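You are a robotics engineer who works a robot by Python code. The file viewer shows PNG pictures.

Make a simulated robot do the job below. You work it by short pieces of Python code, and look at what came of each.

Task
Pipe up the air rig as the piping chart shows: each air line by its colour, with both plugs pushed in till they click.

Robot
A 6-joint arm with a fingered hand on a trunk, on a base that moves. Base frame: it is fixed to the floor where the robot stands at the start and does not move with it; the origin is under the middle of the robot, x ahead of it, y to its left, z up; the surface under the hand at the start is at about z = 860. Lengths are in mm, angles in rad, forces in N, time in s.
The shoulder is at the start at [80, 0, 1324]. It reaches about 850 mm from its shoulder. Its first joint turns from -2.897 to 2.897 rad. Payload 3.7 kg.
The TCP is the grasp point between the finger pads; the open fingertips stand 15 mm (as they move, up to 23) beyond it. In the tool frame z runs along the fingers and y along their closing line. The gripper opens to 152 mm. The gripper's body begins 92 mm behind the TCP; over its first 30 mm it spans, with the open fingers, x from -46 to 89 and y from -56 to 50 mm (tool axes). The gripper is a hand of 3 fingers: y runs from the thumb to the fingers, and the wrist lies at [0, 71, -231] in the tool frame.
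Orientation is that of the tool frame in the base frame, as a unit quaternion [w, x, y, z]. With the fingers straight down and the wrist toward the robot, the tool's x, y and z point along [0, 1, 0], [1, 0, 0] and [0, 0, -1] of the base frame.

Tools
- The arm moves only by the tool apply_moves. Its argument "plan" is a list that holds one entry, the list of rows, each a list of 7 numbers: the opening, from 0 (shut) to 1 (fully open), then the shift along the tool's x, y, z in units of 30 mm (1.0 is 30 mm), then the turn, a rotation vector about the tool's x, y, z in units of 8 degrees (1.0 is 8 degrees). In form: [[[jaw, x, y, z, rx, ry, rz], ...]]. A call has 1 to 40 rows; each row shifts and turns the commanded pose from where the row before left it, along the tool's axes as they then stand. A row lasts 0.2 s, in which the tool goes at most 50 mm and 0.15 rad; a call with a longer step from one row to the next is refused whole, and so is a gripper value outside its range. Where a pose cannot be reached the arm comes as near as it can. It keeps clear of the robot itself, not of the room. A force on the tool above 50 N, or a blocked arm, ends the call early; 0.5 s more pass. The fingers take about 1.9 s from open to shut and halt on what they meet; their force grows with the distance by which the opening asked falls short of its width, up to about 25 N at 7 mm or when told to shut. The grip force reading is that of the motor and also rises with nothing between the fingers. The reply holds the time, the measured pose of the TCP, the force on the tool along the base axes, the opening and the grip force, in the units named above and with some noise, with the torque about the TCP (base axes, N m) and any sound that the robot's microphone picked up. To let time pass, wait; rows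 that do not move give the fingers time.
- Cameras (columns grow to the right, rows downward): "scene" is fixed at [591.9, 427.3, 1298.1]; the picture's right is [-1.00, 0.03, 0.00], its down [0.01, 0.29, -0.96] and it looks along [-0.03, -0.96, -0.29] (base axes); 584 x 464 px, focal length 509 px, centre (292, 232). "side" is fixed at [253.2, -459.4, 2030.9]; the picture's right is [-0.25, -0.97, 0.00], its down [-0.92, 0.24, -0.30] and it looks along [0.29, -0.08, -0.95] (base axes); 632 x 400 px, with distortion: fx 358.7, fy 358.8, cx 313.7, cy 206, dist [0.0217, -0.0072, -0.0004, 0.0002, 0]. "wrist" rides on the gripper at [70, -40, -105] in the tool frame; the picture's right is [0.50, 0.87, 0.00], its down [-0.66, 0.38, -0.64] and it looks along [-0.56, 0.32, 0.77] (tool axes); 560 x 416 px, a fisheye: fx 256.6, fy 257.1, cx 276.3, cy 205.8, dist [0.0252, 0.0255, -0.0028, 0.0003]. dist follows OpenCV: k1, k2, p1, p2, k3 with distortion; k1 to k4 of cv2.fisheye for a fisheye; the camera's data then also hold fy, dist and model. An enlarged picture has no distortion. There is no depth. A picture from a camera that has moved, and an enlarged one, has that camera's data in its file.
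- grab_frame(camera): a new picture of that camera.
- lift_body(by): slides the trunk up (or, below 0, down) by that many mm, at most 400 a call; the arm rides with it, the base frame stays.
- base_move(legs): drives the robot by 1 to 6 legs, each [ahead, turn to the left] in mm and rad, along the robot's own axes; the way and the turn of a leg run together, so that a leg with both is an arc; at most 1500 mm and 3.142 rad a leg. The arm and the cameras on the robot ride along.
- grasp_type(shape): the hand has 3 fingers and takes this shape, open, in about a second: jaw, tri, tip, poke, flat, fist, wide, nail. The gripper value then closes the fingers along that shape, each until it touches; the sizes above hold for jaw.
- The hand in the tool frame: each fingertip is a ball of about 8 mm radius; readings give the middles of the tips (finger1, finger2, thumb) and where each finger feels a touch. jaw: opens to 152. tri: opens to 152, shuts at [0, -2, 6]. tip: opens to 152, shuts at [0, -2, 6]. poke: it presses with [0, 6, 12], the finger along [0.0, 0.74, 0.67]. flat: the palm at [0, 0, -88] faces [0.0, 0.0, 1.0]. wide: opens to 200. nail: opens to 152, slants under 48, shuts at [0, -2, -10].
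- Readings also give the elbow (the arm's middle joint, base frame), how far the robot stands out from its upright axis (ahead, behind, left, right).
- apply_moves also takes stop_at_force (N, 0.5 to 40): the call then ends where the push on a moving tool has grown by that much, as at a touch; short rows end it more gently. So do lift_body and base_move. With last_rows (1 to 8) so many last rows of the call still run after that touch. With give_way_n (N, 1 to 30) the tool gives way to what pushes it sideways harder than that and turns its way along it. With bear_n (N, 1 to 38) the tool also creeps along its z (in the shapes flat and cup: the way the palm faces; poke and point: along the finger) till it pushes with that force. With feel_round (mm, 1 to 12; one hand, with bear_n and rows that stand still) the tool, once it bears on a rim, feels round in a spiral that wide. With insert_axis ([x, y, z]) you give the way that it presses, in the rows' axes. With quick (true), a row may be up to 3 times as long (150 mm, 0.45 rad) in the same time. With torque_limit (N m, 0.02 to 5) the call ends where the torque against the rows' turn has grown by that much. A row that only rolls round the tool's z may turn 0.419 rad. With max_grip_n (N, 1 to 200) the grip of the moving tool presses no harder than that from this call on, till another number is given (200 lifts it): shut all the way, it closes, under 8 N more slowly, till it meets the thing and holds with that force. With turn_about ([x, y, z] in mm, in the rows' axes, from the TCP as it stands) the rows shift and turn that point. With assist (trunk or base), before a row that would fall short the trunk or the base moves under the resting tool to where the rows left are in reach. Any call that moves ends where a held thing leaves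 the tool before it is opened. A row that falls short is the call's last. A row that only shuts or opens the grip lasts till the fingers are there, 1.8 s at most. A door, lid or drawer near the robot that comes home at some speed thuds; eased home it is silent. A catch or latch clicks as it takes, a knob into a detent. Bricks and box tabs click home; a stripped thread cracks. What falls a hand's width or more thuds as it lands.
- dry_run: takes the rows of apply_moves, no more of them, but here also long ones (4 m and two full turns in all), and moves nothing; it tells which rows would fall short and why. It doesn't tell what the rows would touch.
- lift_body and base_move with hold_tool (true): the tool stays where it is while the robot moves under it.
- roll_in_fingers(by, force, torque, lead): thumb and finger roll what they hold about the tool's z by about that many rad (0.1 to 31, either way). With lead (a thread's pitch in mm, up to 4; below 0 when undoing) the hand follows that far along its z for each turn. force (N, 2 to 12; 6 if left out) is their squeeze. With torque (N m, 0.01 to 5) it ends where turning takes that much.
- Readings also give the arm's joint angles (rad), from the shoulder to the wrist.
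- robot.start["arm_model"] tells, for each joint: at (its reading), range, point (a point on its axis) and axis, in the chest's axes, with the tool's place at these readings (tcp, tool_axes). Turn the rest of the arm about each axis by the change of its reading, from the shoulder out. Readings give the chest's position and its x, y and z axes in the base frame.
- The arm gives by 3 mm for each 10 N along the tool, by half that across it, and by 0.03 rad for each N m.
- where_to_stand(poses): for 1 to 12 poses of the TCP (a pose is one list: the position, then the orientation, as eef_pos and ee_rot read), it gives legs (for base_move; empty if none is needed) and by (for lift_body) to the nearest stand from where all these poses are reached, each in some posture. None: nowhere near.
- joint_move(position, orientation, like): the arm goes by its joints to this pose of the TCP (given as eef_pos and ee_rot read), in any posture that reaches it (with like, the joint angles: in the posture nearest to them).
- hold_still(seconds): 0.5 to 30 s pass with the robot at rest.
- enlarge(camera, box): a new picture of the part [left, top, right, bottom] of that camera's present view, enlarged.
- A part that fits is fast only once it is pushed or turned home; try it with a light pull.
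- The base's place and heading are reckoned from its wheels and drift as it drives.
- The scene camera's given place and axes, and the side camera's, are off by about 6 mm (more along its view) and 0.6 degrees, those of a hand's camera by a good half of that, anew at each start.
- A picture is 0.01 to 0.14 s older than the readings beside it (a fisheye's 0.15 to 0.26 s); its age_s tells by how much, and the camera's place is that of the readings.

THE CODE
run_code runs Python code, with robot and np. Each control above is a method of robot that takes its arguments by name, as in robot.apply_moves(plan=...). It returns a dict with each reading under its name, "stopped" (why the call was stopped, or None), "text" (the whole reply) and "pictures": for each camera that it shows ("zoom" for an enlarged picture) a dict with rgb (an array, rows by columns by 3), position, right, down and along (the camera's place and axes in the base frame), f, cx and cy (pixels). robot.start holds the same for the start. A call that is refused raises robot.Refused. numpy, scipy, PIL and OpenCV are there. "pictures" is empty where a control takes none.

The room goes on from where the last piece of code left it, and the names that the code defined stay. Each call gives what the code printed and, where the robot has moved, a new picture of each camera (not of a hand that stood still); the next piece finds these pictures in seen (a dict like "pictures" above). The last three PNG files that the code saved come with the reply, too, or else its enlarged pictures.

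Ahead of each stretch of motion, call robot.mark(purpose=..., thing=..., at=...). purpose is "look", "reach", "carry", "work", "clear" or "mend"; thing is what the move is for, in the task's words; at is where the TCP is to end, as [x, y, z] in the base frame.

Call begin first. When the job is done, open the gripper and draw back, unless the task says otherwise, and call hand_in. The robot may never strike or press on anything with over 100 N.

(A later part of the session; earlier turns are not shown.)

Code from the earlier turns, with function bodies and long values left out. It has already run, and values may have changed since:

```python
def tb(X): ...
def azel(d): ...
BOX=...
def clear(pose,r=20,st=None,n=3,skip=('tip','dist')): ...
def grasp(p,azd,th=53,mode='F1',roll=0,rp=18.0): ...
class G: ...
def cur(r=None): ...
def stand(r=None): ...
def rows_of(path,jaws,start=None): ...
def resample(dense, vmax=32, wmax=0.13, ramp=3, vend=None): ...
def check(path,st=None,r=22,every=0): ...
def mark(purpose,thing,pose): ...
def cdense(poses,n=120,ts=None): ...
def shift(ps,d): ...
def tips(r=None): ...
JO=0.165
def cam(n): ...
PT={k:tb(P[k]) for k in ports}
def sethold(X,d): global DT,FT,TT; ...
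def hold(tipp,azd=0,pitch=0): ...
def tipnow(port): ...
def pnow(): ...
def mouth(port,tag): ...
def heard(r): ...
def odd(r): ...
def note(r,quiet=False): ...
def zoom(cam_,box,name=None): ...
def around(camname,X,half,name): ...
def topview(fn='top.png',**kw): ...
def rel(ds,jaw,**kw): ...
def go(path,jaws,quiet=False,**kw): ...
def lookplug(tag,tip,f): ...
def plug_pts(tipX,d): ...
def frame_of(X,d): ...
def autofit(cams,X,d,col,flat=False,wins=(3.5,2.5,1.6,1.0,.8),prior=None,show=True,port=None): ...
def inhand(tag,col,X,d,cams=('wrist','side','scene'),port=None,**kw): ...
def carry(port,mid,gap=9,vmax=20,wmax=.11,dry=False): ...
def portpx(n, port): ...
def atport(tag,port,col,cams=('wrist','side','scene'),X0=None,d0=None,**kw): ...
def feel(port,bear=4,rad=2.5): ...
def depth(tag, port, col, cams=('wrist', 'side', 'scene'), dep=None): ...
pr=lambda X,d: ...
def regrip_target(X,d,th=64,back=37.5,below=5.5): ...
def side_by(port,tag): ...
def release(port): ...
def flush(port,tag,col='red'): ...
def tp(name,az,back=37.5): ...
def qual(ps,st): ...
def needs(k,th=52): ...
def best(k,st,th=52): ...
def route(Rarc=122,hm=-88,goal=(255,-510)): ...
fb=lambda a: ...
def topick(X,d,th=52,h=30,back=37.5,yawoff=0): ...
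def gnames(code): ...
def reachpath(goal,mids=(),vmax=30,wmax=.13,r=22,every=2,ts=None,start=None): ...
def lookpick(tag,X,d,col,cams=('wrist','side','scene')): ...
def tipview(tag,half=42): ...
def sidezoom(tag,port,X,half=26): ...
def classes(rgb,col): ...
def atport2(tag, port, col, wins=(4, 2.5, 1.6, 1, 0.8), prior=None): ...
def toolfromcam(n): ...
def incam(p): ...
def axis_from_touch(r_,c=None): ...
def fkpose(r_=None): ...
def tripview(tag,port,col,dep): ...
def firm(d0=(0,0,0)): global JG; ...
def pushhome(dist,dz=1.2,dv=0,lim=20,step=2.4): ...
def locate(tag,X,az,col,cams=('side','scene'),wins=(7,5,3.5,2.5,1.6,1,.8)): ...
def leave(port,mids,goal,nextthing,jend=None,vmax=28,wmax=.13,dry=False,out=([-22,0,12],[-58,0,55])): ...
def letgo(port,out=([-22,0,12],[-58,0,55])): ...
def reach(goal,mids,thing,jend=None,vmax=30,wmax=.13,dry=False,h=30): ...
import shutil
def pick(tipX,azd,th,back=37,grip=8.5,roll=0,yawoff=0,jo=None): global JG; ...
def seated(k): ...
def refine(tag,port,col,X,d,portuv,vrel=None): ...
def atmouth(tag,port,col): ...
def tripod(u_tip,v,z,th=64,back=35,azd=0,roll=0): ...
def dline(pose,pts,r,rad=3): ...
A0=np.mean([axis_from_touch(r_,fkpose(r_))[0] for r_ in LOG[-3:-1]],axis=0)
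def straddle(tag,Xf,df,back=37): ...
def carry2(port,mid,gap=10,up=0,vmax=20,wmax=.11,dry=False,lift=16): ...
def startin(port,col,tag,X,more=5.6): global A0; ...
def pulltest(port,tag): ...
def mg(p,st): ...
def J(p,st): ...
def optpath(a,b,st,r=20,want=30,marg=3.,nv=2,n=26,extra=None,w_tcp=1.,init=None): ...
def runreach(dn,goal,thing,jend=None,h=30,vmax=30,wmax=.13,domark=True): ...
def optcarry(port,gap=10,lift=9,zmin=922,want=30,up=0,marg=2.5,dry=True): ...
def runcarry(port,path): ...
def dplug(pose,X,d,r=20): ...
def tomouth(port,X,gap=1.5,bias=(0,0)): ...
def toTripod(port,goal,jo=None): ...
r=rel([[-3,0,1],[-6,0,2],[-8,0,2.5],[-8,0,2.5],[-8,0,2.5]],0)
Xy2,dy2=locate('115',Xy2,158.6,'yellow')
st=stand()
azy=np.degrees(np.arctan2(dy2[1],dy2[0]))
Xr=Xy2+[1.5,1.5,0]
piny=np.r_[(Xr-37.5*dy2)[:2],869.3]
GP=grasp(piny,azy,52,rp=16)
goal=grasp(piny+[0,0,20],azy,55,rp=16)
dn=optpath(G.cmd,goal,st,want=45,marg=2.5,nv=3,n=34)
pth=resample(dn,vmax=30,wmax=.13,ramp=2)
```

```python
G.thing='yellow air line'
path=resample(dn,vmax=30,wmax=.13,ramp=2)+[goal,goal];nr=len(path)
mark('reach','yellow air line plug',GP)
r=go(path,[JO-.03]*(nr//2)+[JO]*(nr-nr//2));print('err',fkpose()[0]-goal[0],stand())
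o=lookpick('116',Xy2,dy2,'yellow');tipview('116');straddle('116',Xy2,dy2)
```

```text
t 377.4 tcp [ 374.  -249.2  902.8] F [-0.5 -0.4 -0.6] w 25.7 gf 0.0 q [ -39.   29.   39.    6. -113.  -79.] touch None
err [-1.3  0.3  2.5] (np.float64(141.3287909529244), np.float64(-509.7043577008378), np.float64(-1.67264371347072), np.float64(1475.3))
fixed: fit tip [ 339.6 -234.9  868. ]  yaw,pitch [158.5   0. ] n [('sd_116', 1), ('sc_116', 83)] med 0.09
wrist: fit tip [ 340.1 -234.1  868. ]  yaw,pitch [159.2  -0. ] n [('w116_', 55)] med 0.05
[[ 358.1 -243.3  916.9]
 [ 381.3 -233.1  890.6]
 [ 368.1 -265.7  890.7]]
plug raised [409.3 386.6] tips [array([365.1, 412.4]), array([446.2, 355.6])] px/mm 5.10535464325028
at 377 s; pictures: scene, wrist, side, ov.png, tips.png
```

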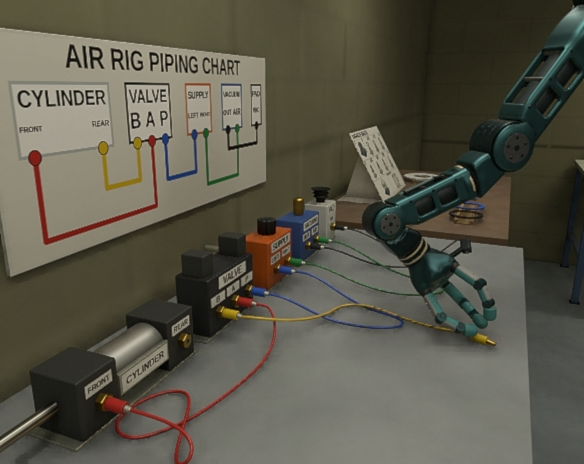

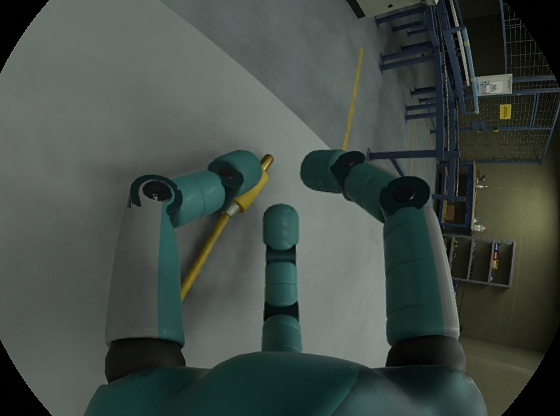

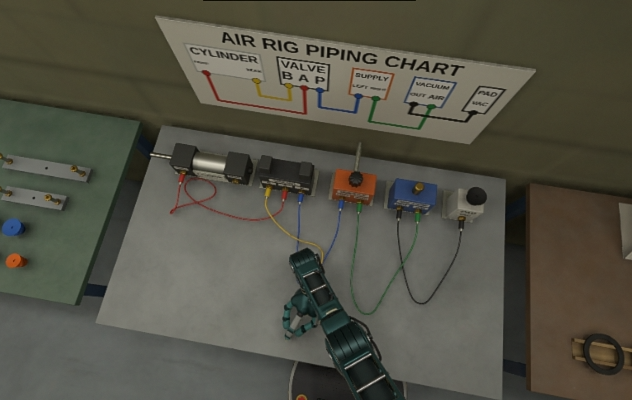

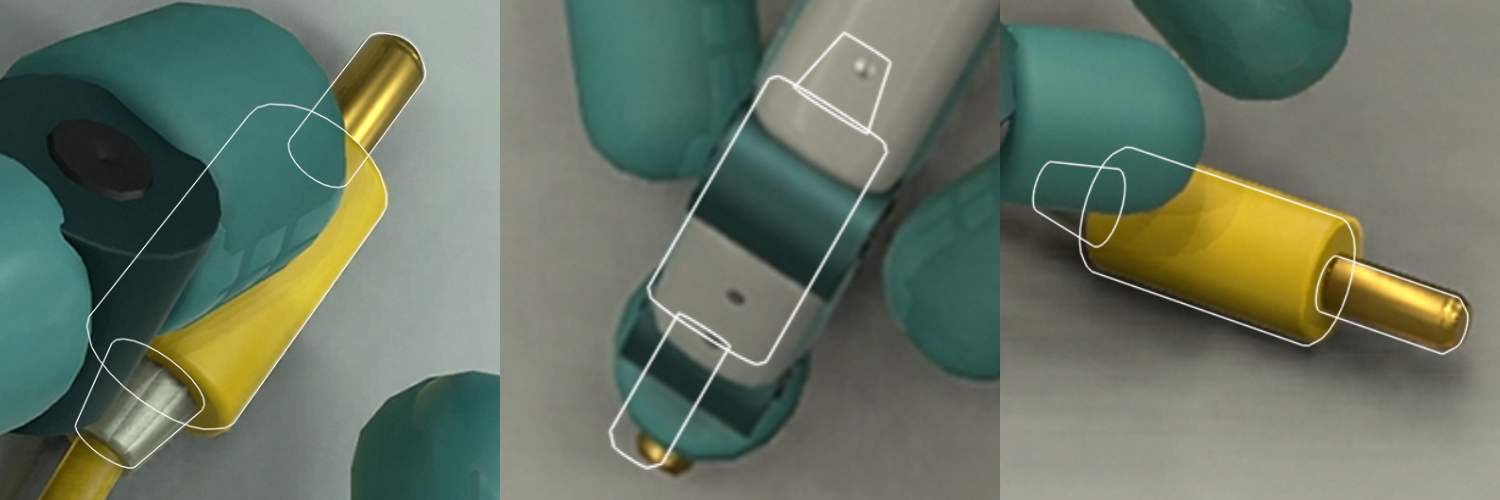

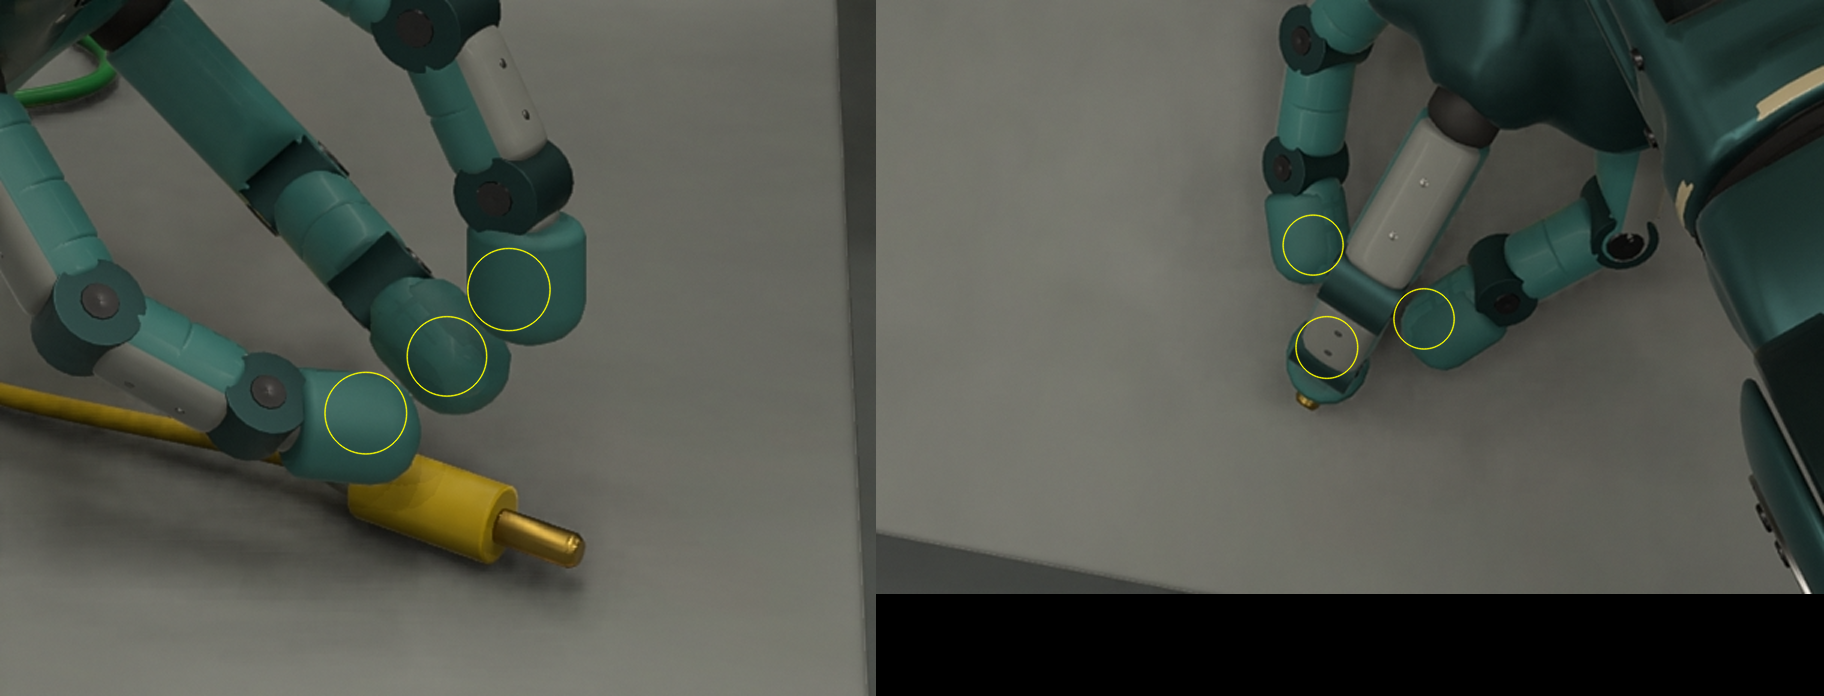

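```python
Xp=np.array([341.3,-234.8,868]);azp=158.9;f=fb(azp);pin=np.r_[(Xp-37.5*f)[:2],869.3];GP=grasp(pin,azp,52,rp=16)
TT=GP[1].T@(Xp-GP[0]);DT=GP[1].T@f;st=stand()
BOX.pop('hoses',None)
def stage1(c,end,lift=7,zmin=925):
    a=shift(c,[0,0,lift])
    def ex(Ps,s):
        z=np.array([(p[0]+p[1]@TT)[2] for p in Ps]);zz=np.minimum(zmin,z[0]+s*200);pit=np.degrees([np.arcsin((p[1]@DT)[2]) for p in Ps])
        return np.r_[np.maximum(zz-z,0)/2,np.maximum(np.abs(pit)-14,0)/2]
    dn=optpath(a,end,stand(),r=15,want=35,extra=ex,marg=2.2,nv=3,n=34)
    path=resample(cdense([c,a],n=6)[:-1]+dn,vmax=22,wmax=.11);check(path,r=15)
    for p in path[::2]: d_=p[1]@DT;print('  tip',(p[0]+p[1]@TT).round(0),'az,pitch',(np.degrees(azel(d_))*[1,-1]).round(0),J(p,stand()),clear(p,r=15,st=stand(),n=1))
    return path
END=hold([572,-22,925],20);print('end',J(END,st),[J(shift(END,[140,-4,0]),(st[0]+140,st[1]-4,st[2],z)) for z in (1475,1380,1295)],clear(shift(END,[140,-4,0]),r=15,st=(st[0]+140,st[1]-4,st[2],1295),n=2))
p1=stage1(GP,END)
```

```text
end [-65, 21, 63, 11, -42, 81] [[-65, 21, 63, 11, -42, 81], [-65, 20, 86, 8, -63, 86], [-65, 24, 98, 8, -79, 88]] [(45.5, 'hoseB', 'f2dist'), (61.7, 'table', 'elbow')]
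rows 29 qmin [ -65.   21.   38.    4. -113.  -76.] qmax [-41.  31.  65.  20. -42.  81.] max dq 7.1 margin 2.2 clear (12.2, 'table', 'thdj') 0
  tip [ 341. -235.  874.] az,pitch [159.  -0.] [-41, 28, 38, 4, -110, -76] [(12.2, 'table', 'thdj')]
  tip [ 356. -209.  888.] az,pitch [155.  -1.] [-41, 29, 41, 7, -112, -72] [(26.0, 'table', 'thdj')]
  tip [ 380. -171.  905.] az,pitch [148.  -3.] [-41, 30, 45, 12, -113, -64] [(43.8, 'table', 'thdj')]
  tip [ 405. -132.  918.] az,pitch [140.  -6.] [-42, 31, 49, 15, -112, -54] [(58.7, 'table', 'thdj')]
  tip [435. -93. 925.] az,pitch [129.  -9.] [-44, 31, 54, 18, -110, -41] [(68.4, 'table', 'thdj')]
  tip [463. -60. 927.] az,pitch [117. -12.] [-46, 30, 58, 20, -106, -26] [(71.4, 'table', 'thdj')]
  tip [488. -36. 926.] az,pitch [105. -14.] [-49, 29, 61, 20, -100, -13] [(70.4, 'table', 'thdj')]
  tip [511. -20. 925.] az,pitch [ 92. -14.] [-52, 28, 63, 20, -93, 1] [(67.6, 'table', 'thdj')]
  tip [530. -10. 925.] az,pitch [ 79. -12.] [-54, 26, 65, 19, -86, 14] [(64.4, 'table', 'thdj')]
  tip [545.  -6. 925.] az,pitch [67. -9.] [-57, 25, 65, 17, -78, 27] [(61.3, 'table', 'thdj')]
  tip [556.  -7. 926.] az,pitch [55. -5.] [-59, 23, 65, 16, -69, 40] [(59.0, 'table', 'thdj')]
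  tip [563. -11. 926.] az,pitch [44. -2.] [-62, 22, 65, 14, -61, 52] [(57.9, 'table', 'thdj')]
  tip [567. -16. 925.] az,pitch [33. -0.] [-63, 21, 64, 13, -52, 65] [(58.4, 'table', 'thdj')]
  tip [570. -20. 925.] az,pitch [24.  0.] [-64, 21, 64, 12, -45, 76] [(61.0, 'table', 'thdj')]
  tip [572. -22. 925.] az,pitch [20.  0.] [-65, 21, 63, 11, -42, 81] [(62.9, 'table', 'thdj')]
at 377 s; pictures: none, as the robot has not moved
```

```python
G.cmd=None;c=cur();ds=(17,12.5,8.5,5.5,3.3,1.8,.6,-.6)
pth=[grasp(pin+[0,0,x],azp,52+3*max(x-3,0)/17,rp=16) for x in ds];check(pth,r=20)
r=go(pth,JO,stop_at_force=3,quiet=True);print('down',tips().round(1).tolist(),'pin',pin,r.get('touch'),r['grip_width'],r['grip_force'])
if tips()[1:,2].mean()<871.8:
    r=rel([[0,0,-1.2],[0,0,-2.2],[0,0,-2.4]],0.108,max_grip_n=8.5)
    JG=0;r=rel([[0,0,0]]*2,JG);print(r['fingertips'],tips().round(1).tolist())
    X,d=inhand('117','yellow',Xp,f,cams=('wrist',),flat=True)
```

```text
rows 8 qmin [ -41.   29.   33.    4. -112.  -78.] qmax [ -40.   30.   38.    6. -107.  -76.] max dq 1.0 margin 3.3 clear (3.9, 'table', 'thdj') 7
  >> ["stopped in row 7: the force on the tool changed by as much as was asked; the commanded pose now lies on the row's line, as far along as the tool got"]
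down [[358.0, -243.6, 894.3], [382.5, -234.2, 869.0], [369.5, -266.5, 870.2]] pin [ 376.3 -248.3  869.3] [None, None, [-4.8, -21.9, 15.1]] 24.9 0.1
t 380.5 tcp [ 376.7 -249.4  878.8] F [0.3 0.  1.1] w 21.2 gf 6.4 q [ -40.   31.   31.    4. -105.  -77.] touch [None, [-11.1, 2.0, 4.9], [-4.3, -12.5, 7.8]]
t 381.2 tcp [ 376.7 -249.3  878.7] F [ 0.3 -0.3  1.1] w 19.6 gf 8.3 q [ -40.   31.   31.    4. -105.  -77.] touch [None, [-10.6, 1.8, 5.3], [-3.5, -10.7, 5.7]]
[[6.8, 4.2, 1.1], [-14.1, 7.7, 4.7], [-0.7, -16.0, 4.4]] [[371.4, -247.0, 884.3], [383.0, -237.0, 869.2], [373.6, -262.6, 869.2]]
fit tip [ 341.  -234.5  868. ]  yaw,pitch [159.9  -0. ] n [('w117_', 45)] med 0.34
theta eff 52.2 pinch behind tip 40.2 pinch off axis [-0.5 -1.5  1.2]
at 381 s; pictures: scene, wrist, side, ov.png
```

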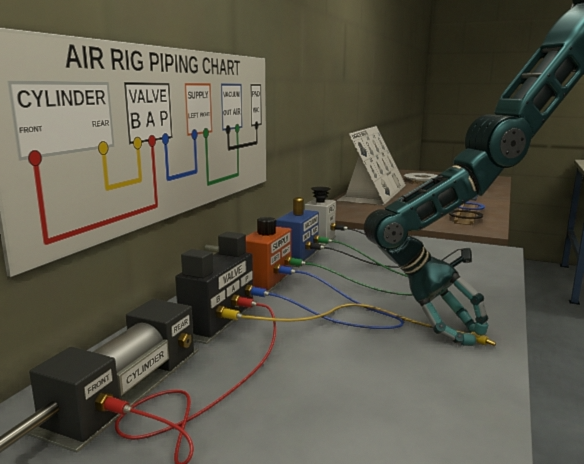

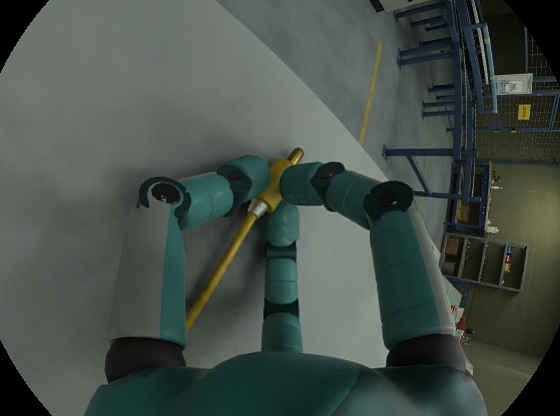

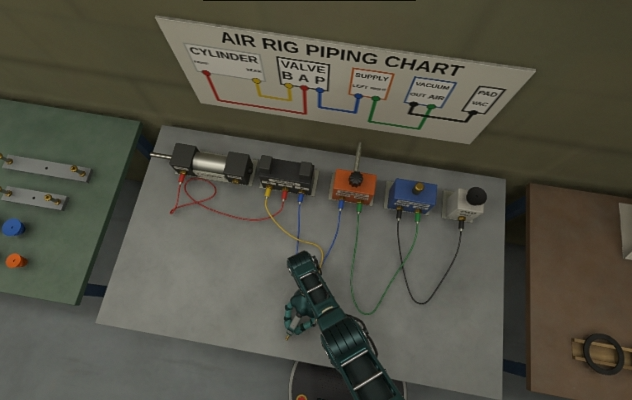

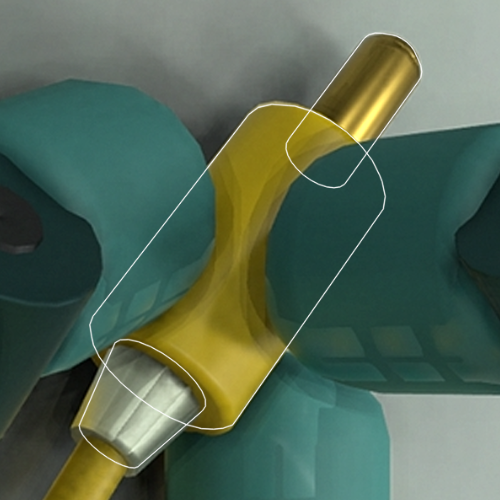

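```python
END=hold([572,-22,925],20);G.cmd=None;c=cur();p1=stage1(c,END)
r_=robot.dry_run(plan=[rows_of(p1,0,start=c)]);print(r_['text'])
if 'every row is in reach' in r_['text']:
    mark('carry','yellow air line plug to REAR',hold(PT['REAR']+[-10,0,0]))
    r=go(p1,JG);print(r['fingertips'],'lag',cur()[0]-END[0])
    c=cur();X,d=inhand('118','yellow',c[0]+c[1]@TT,c[1]@DT,cams=('wrist',),wins=(5,3,2,1.4,1))
    topview(u0=250)
```

```text
rows 29 qmin [ -65.   21.   37.    4. -112.  -76.] qmax [-40.  31.  65.  20. -41.  84.] max dq 7.1 margin 2.6 clear (11.5, 'table', 'f2dj') 0
  tip [ 341. -235.  874.] az,pitch [160.  -0.] [-40, 29, 37, 4, -109, -76] [(11.5, 'table', 'f2dj')]
  tip [ 356. -208.  888.] az,pitch [156.  -1.] [-41, 30, 40, 7, -111, -72] [(25.5, 'table', 'thdj')]
  tip [ 380. -170.  905.] az,pitch [149.  -3.] [-41, 31, 44, 12, -112, -64] [(43.1, 'table', 'thdj')]
  tip [ 405. -130.  918.] az,pitch [141.  -6.] [-42, 31, 49, 15, -112, -54] [(57.8, 'table', 'thdj')]
  tip [435. -90. 925.] az,pitch [130.  -9.] [-44, 31, 54, 18, -110, -41] [(67.4, 'table', 'thdj')]
  tip [463. -57. 927.] az,pitch [118. -12.] [-46, 30, 58, 20, -105, -27] [(70.4, 'table', 'thdj')]
  tip [489. -32. 926.] az,pitch [105. -14.] [-49, 29, 61, 20, -99, -13] [(69.5, 'table', 'thdj')]
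  tip [512. -16. 925.] az,pitch [ 92. -14.] [-52, 28, 63, 20, -92, 1] [(66.7, 'table', 'thdj')]
  tip [531.  -7. 925.] az,pitch [ 79. -12.] [-55, 26, 64, 19, -85, 14] [(63.5, 'table', 'thdj')]
  tip [546.  -3. 925.] az,pitch [67. -9.] [-57, 25, 65, 17, -77, 27] [(60.4, 'table', 'thdj')]
  tip [557.  -5. 926.] az,pitch [55. -6.] [-60, 23, 65, 15, -68, 41] [(58.1, 'table', 'thdj')]
  tip [564.  -9. 926.] az,pitch [44. -3.] [-62, 22, 64, 13, -60, 54] [(57.0, 'table', 'thdj')]
  tip [568. -15. 926.] az,pitch [33. -0.] [-64, 21, 64, 12, -51, 67] [(57.6, 'table', 'thdj')]
  tip [571. -20. 925.] az,pitch [24.  0.] [-65, 21, 63, 10, -44, 78] [(60.2, 'table', 'thdj')]
  tip [572. -22. 925.] az,pitch [20.  0.] [-65, 21, 63, 10, -41, 84] [(62.3, 'table', 'thdj')]
every row is in reach
fingertips at the last pose, as now bent (base frame): [[476.0, -253.0, 941.0], [469.0, -266.0, 926.0], [472.0, -238.0, 926.0]]
t 387.5 tcp [535.2 -31.8 935.4] F [0.1 0.4 0.7] w 18.8 gf 9.1 q [-65.  21.  61.   9. -40.  84.] touch [None, [-10.2, 2.7, 5.2], [-3.8, -11.8, 5.9]]
[[5.6, 2.6, 1.0], [-14.1, 7.7, 4.7], [0.3, -16.4, 4.9]] lag [-0.   1.9 -0.3]
fit tip [573.2 -21.9 923.3]  yaw,pitch [20.5  2.9] n [('w118_', 56)] med 0.24
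theta eff 49.6 pinch behind tip 40.0 pinch off axis [-1.7  4.   4.8]
at 387 s; pictures: scene, wrist, side, ov.png, top.png
```

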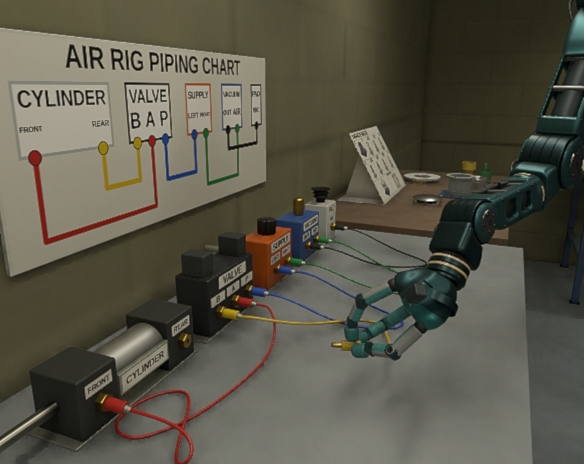

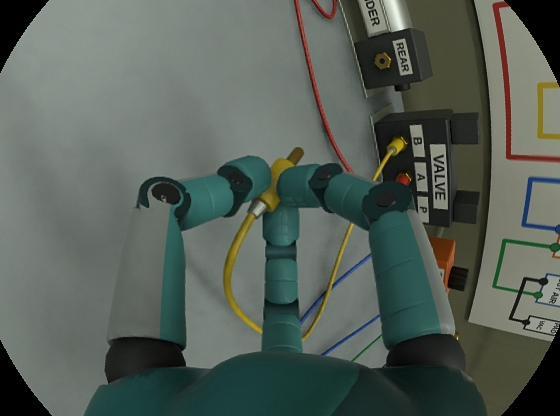

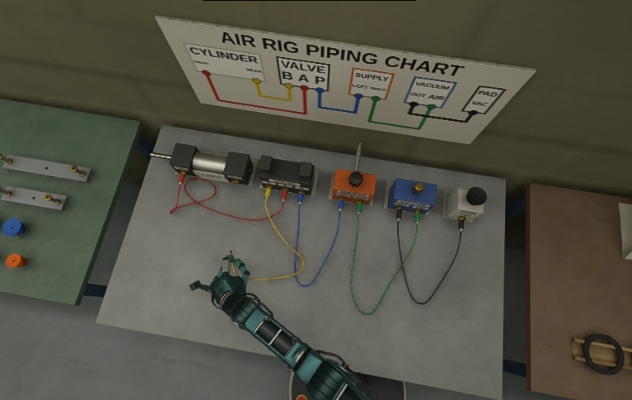

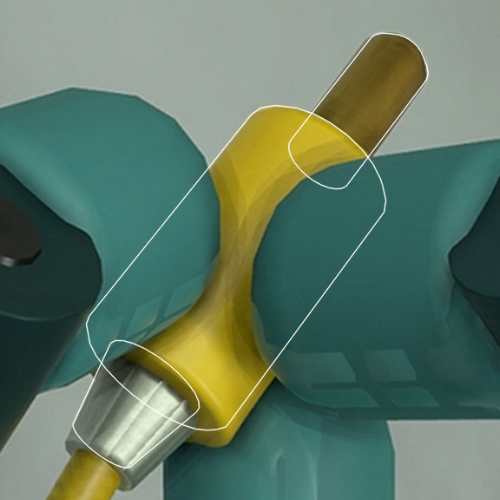

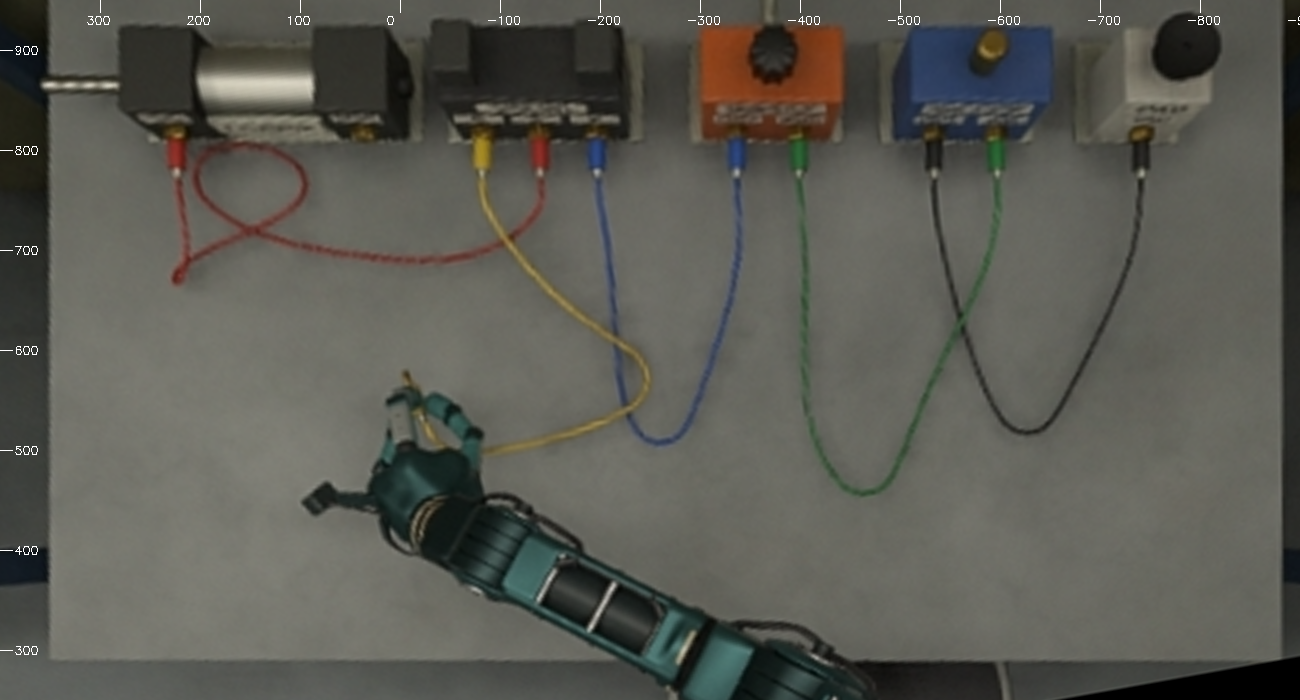

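```python
r=note(robot.base_move(legs=[[135,0]]));print(stand(),r['fingertips'])
if not r['stopped'] and 'cut short' not in r['text'] and r['grip_force']>2:
    r=note(robot.lift_body(by=1292-stand()[3],hold_tool=True));print(stand(),r['fingertips'])
G.cmd=None;c=cur();print(tipnow('REAR'),pnow())
goal=hold(PT['REAR']+[-11,0,0])
pathR=resample(cdense([c,hold(PT['REAR']+[-38,-8,5],5),goal]),vmax=16,wmax=.09,ramp=2)+[goal,goal];check(pathR,r=15,every=2)
print(J(tripod(828,PT['REAR'][1],905,63),stand()),clear(tripod(815,PT['REAR'][1],903,63),r=22,st=stand(),n=4))
```

```text
t 389.4 tcp [665.4 -36.1 935.5] F [ 0.5 -0.6  0.3] w 19.4 gf 8.7 q [-65.  21.  61.   9. -40.  84.] touch [None, [-10.9, 2.6, 4.9], [-4.2, -10.5, 5.7]]
(np.float64(271.2982357855588), np.float64(-514.4185288789761), np.float64(-1.552214769568887), np.float64(1476.5)) [[5.6, 2.6, 1.0], [-14.1, 7.7, 4.7], [0.3, -16.4, 4.9]]
t 392.9 tcp [665.5 -34.  937.2] F [-0.3  0.3  0.2] w 19.3 gf 9.0 q [-65.  24.  98.   6. -79.  89.] touch [None, [-11.0, 3.2, 4.9], [-4.5, -11.2, 6.2]]
(np.float64(271.5701280679149), np.float64(-514.2917432851762), np.float64(-1.544528417811689), np.float64(1292.3)) [[5.6, 2.6, 1.0], [-14.1, 7.7, 4.7], [0.3, -16.4, 4.9]]
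[-92.3 -47.4  20.3] [20.6  3. ]
rows 11 qmin [-66.  26.  50.  -7. -78.  91.] qmax [-65.  48.  95.   5. -57. 111.] max dq 7.2 margin 37.1 clear (27.4, 'hexREAR', 'f1tip') 8
   0 [669.  -29.7 936.2] [-66.  26.  95.   5. -78.  91.] (56.7, 'hoseB', 'f2dist')
   2 [685.7 -10.9 931.7] [-66.  31.  86.   2. -74.  97.] (57.6, 'hoseB', 'f2dj')
   4 [706.5   7.7 926.7] [-66.  37.  73.  -2. -68. 103.] (54.2, 'table', 'thdj')
   6 [730.6  21.7 921.8] [-66.  44.  59.  -5. -62. 108.] (43.4, 'hexREAR', 'f1tip')
   8 [746.4  27.3 919. ] [-65.  48.  50.  -7. -57. 111.] (27.4, 'hexREAR', 'f1tip')
   10 [746.4  27.3 919. ] [-65.  48.  50.  -7. -57. 111.] (27.4, 'hexREAR', 'f1tip')
[-64, 48, 39, -20, -40, 113] [(-0.7, 'hexREAR', 'f1tip'), (11.5, 'capR', 'f1tip'), (26.0, 'table', 'thdj'), (26.2, 'barrel', 'thtip')]
at 393 s; pictures: scene, wrist, side
```

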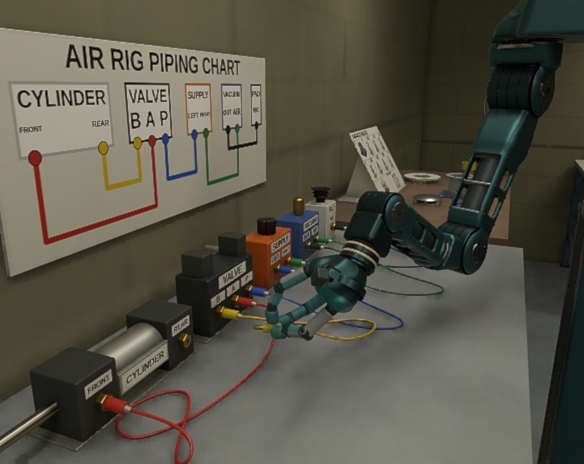

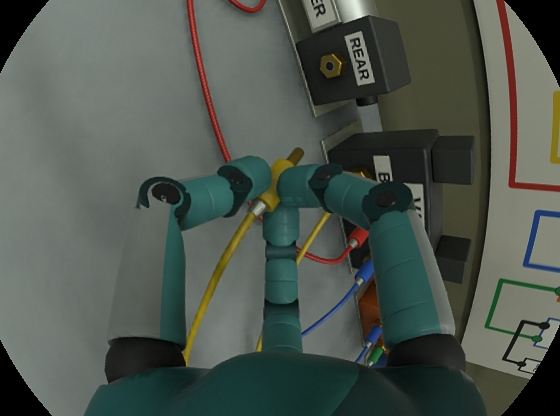

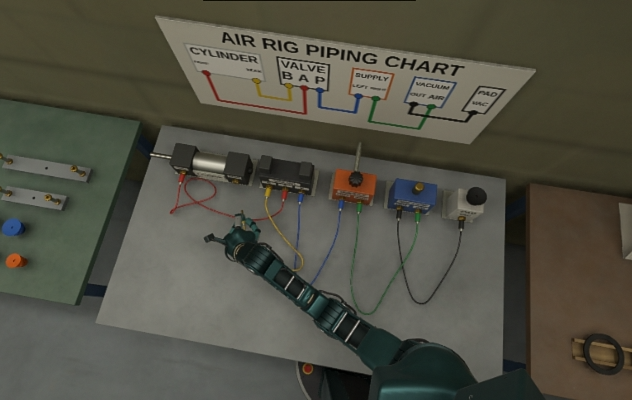

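```python
c=cur();sethold(c[0]+c[1]@TT+[-1.2,3,2.5],c[1]@DT)
goal=hold(PT['REAR']+[-11,0,0])
pathR=resample(cdense([c,hold(PT['REAR']+[-38,-8,5],5),goal]),vmax=16,wmax=.09,ramp=2)+[goal,goal];check(pathR,r=15)
G.cmd=None;r=go(pathR,JG)
X,d=atport('119','REAR','yellow',wins=(6,4,2.5,1.6,1,.8));G.wshift=G.cs['w119_']['position']-cam('w119_')['position'];print(tb(G.wshift))
sidezoom('119','REAR',X)
```

```text
theta eff 49.6 pinch behind tip 40.1 pinch off axis [-0.5  1.   2.3]
rows 11 qmin [-66.  26.  51.  -7. -78.  91.] qmax [-65.  48.  95.   5. -57. 111.] max dq 7.0 margin 37.1 clear (26.9, 'hexREAR', 'f1tip') 8
t 395.3 tcp [745.7  23.1 915.4] F [ 0.1  0.7 -0.2] w 19.0 gf 8.3 q [-65.  47.  52.  -7. -57. 111.] touch [None, [-11.7, 3.5, 5.6], [-3.7, -10.4, 5.8]]
w119_ port px [339.8 197.3] score 0.57 shift mm [-2.5  0.2]
sd_119 port px [328.6 157.9] score 0.07 shift mm [0.4 0.5]
sc_119 port px [214.  217.4] score 0.55 shift mm [ 0.2 -0.1]
fit tip [785.2  18.5 901.9] rel [-10.6  -4.8  -3. ] yaw,pitch [-0.9 -1.4] n [('w119_', 51), ('sd_119', 37), ('sc_119', 34)] med 0.4
theta eff 51.0 pinch behind tip 41.3 pinch off axis [0.1 4.2 3.2]
[ 1.3 -1.   1.9]
port [327.8 186. ] tip [338.2 228.3] px/mm 3.600394035535259 (396, 632, 3)
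at 395 s; pictures: scene, wrist, side, ov.png, sz.png
```

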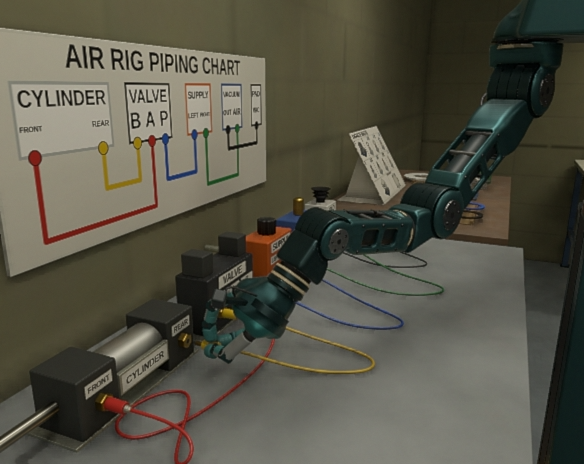

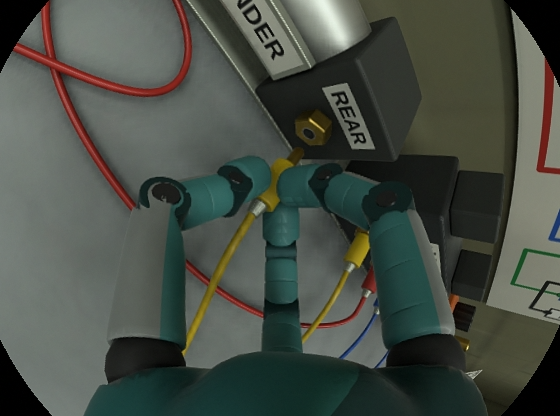

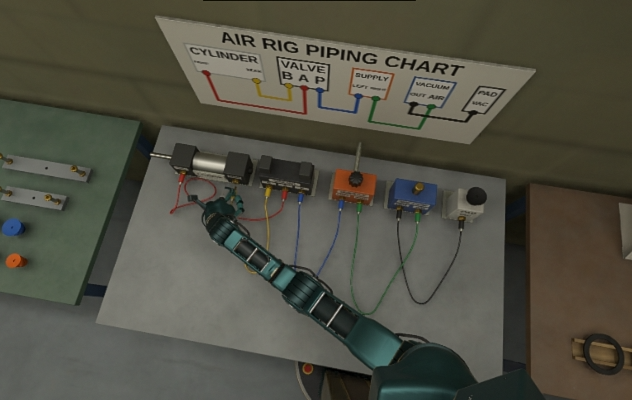

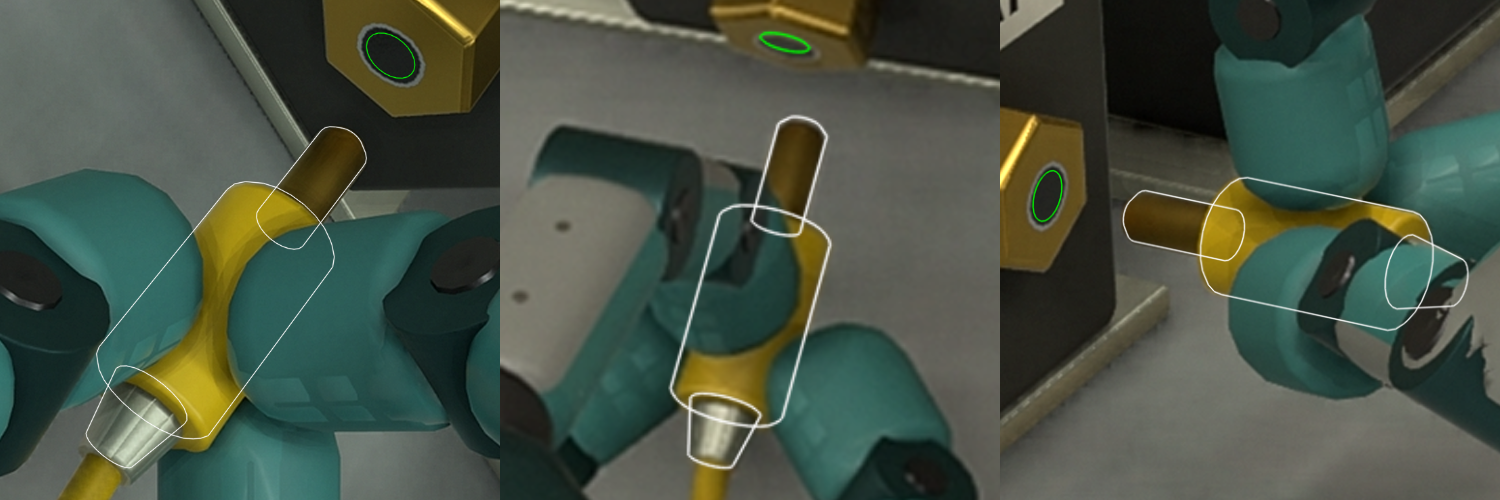

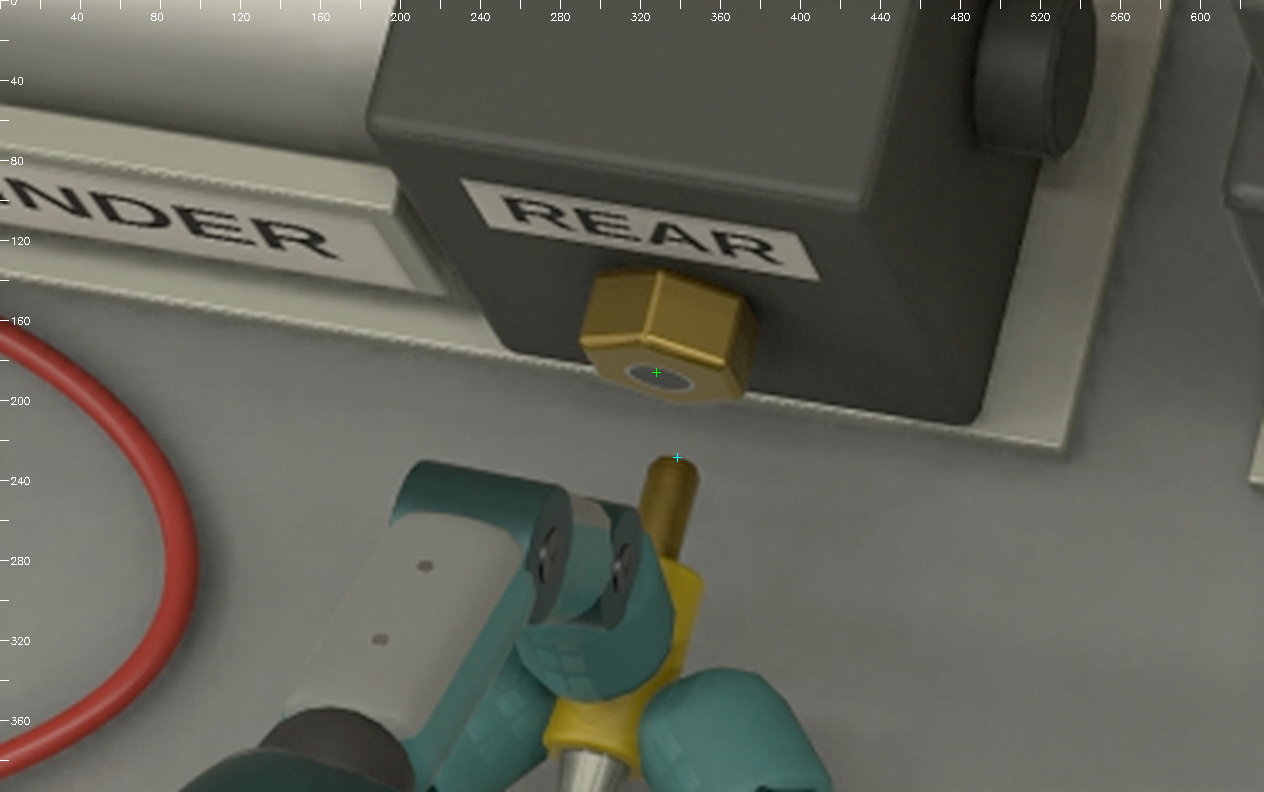

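```python
X,d=refine('119','REAR','yellow',X,d,(329.7,188.8))
r=tomouth('REAR',X,bias=(0,.3))
X,d=atmouth('120','REAR','yellow')
```

```text
fit tip [785.1  19.  902.1] rel [-10.7  -4.4  -2.7] yaw,pitch [ 0.  -0.9] n [('w119_', 46), ('sc_119', 34), ('sd_119z', 33)] med 0.44
theta eff 50.5 pinch behind tip 41.1 pinch off axis [0.1 4.5 3.3]
t 396.3 tcp [756.2  26.3 917.7] F [0.1 0.  0.4] w 19.0 gf 8.0 q [-64.  49.  48.  -7. -55. 111.] touch [None, [-11.0, 3.1, 4.6], [-4.2, -11.0, 5.9]]
tip [ 0.  -1.2 -0. ] [-0.  -0.3]
port score 0.41 [-0.5 -1.3]
wshift [-0.6 -1.2  0.3] before [ 1.3 -1.   1.9]
fit tip [795.1  22.9 904.4] rel [-0.7 -0.4 -0.5] yaw,pitch [ 0.1 -0.7] n [('w120_', 27), ('sd_120', 36), ('sc_120', 40)] med 0.29
theta eff 50.9 pinch behind tip 40.4 pinch off axis [0.  3.8 3.5]
at 396 s; pictures: scene, wrist, side, ov.png
```

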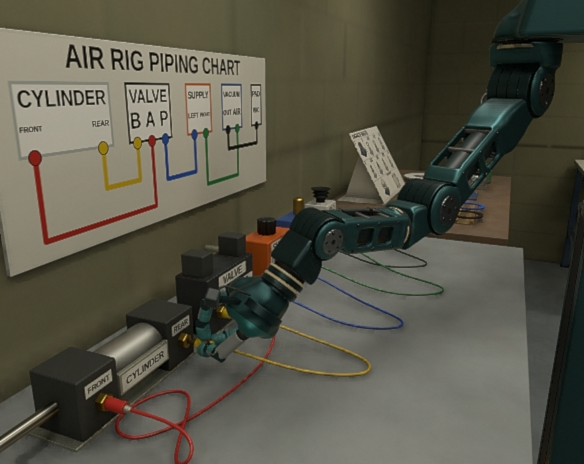

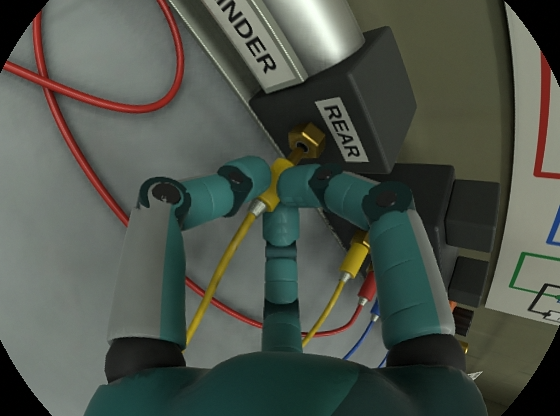

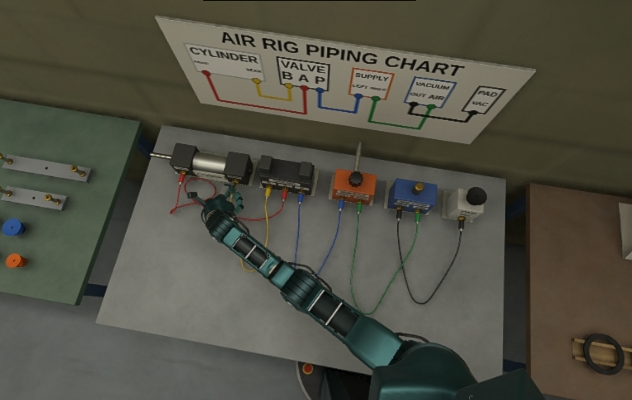

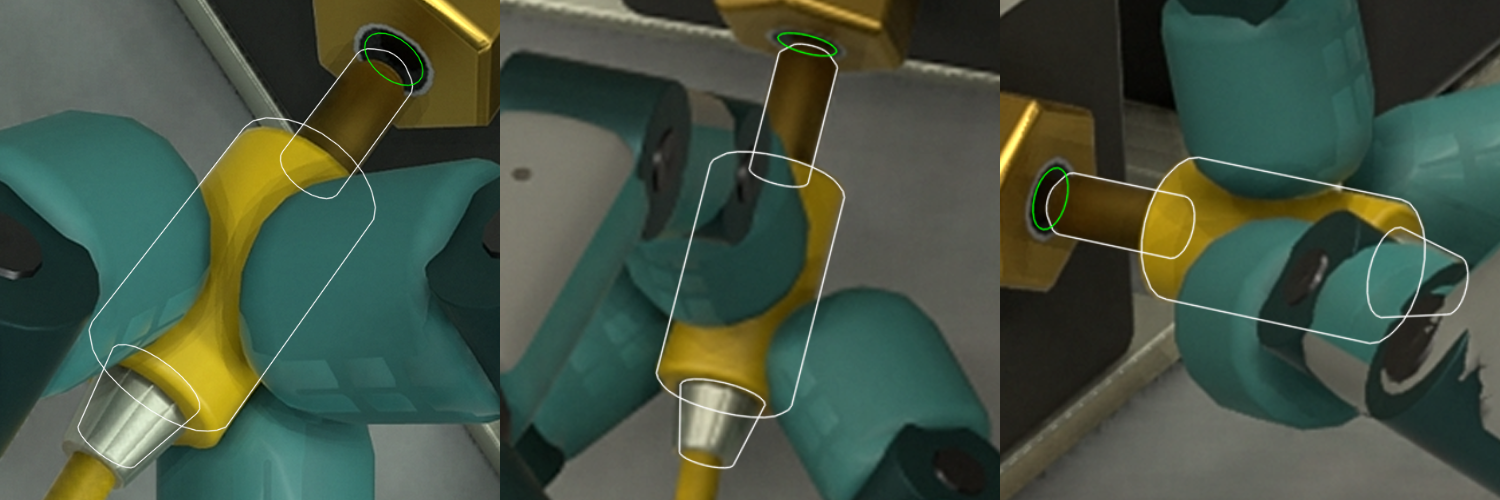

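```python
X,d=startin('REAR','yellow','121',X,more=6.0)
```

```text
t 397.6 tcp [761.4  29.2 918.6] F [-0.4 -0.2 -0.6] w 19.0 gf 7.8 q [-64.  50.  46.  -7. -54. 110.] touch [None, [-10.6, 2.2, 5.0], [-4.4, -11.2, 5.5]]
[[5.6, 2.6, 1.0], [-14.1, 7.7, 4.7], [0.3, -16.4, 4.9]] [4.5 2.5 0.4]
A0 [756.8  27.7 905.7]
t 398.7 tcp [763.5  29.  917.1] F [-4.4 -0.4 -0.6] w 19.0 gf 8.0 q [-64.  50.  45.  -6. -54. 110.] touch [None, [-11.4, 2.9, 5.2], [-3.6, -10.8, 5.5]]
[[5.6, 2.6, 1.0], [-14.1, 7.7, 4.7], [0.3, -16.4, 4.9]] [ 6.5  2.3 -1.2]
fit tip [800.6  23.6 904.8] rel [ 4.8  0.2 -0.1] yaw,pitch [-0.4 -1.4] n [('w121_', 30), ('sc_121', 15), ('sd_121', 27)] med 0.45
at 399 s; pictures: scene, wrist, side, ov.png
```

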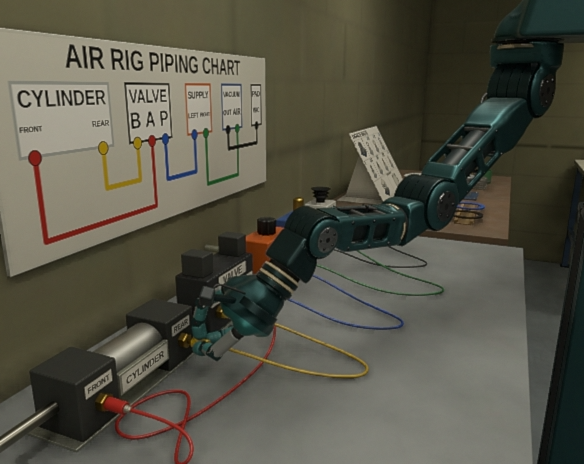

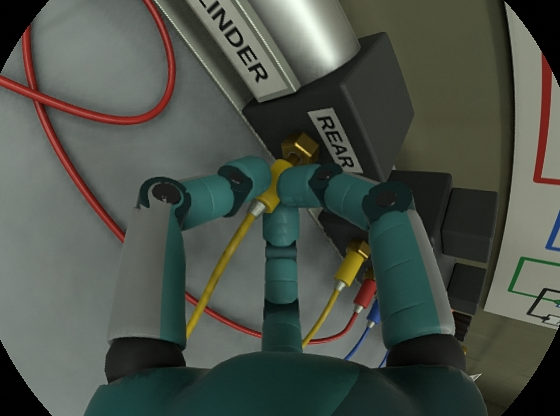

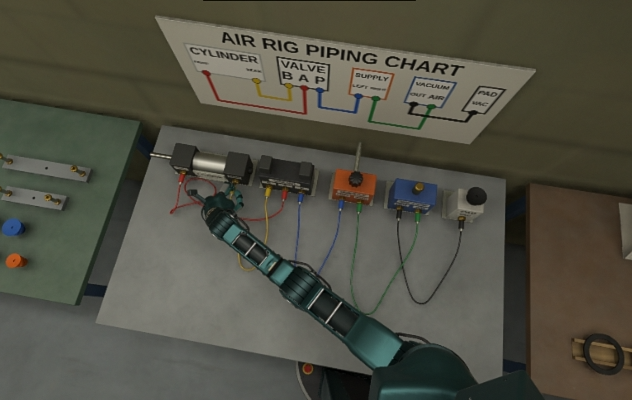

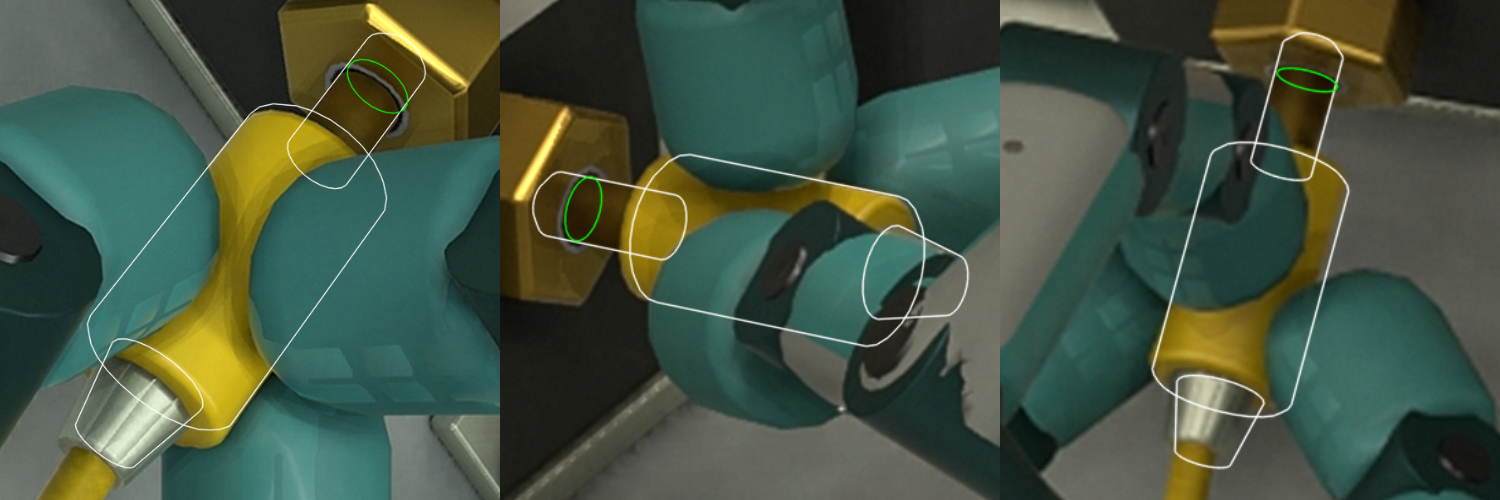

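```python
goal=tripod(PT['REAR'][0]-1.2+5,28.3,A0[2]-3.0,63,35,0,0);print(J(shift(goal,[26,0,2]),stand()))
r=toTripod('REAR',goal,jo=.21)
X,d=tripview('122','REAR','yellow',5);print(tips())
```

```text
[-65, 50, 36, -21, -38, 115]
t 400.2 tcp [759.5  26.6 906.2] F [-0.9  0.5  0.6] w 31.5 gf 0.1 q [-67.  46.  44. -24. -43. 117.] touch None
err [ 1.  -1.5  0. ] [[20.3, 12.1, 5.9], [-21.1, 12.1, 7.0], [0.5, -23.7, 5.9]]
fit tip [801.1  23.6 905.1] rel [5.3 0.3 0.2] yaw,pitch [0.5 5.5] n [('w122_', 51), ('sc_122', 68), ('sd_122', 68)] med 0.32
[[775.3  26.3 924.7]
 [760.2   5.4 892.3]
 [759.8  47.2 893.2]]
at 400 s; pictures: scene, wrist, side, ov.png
```

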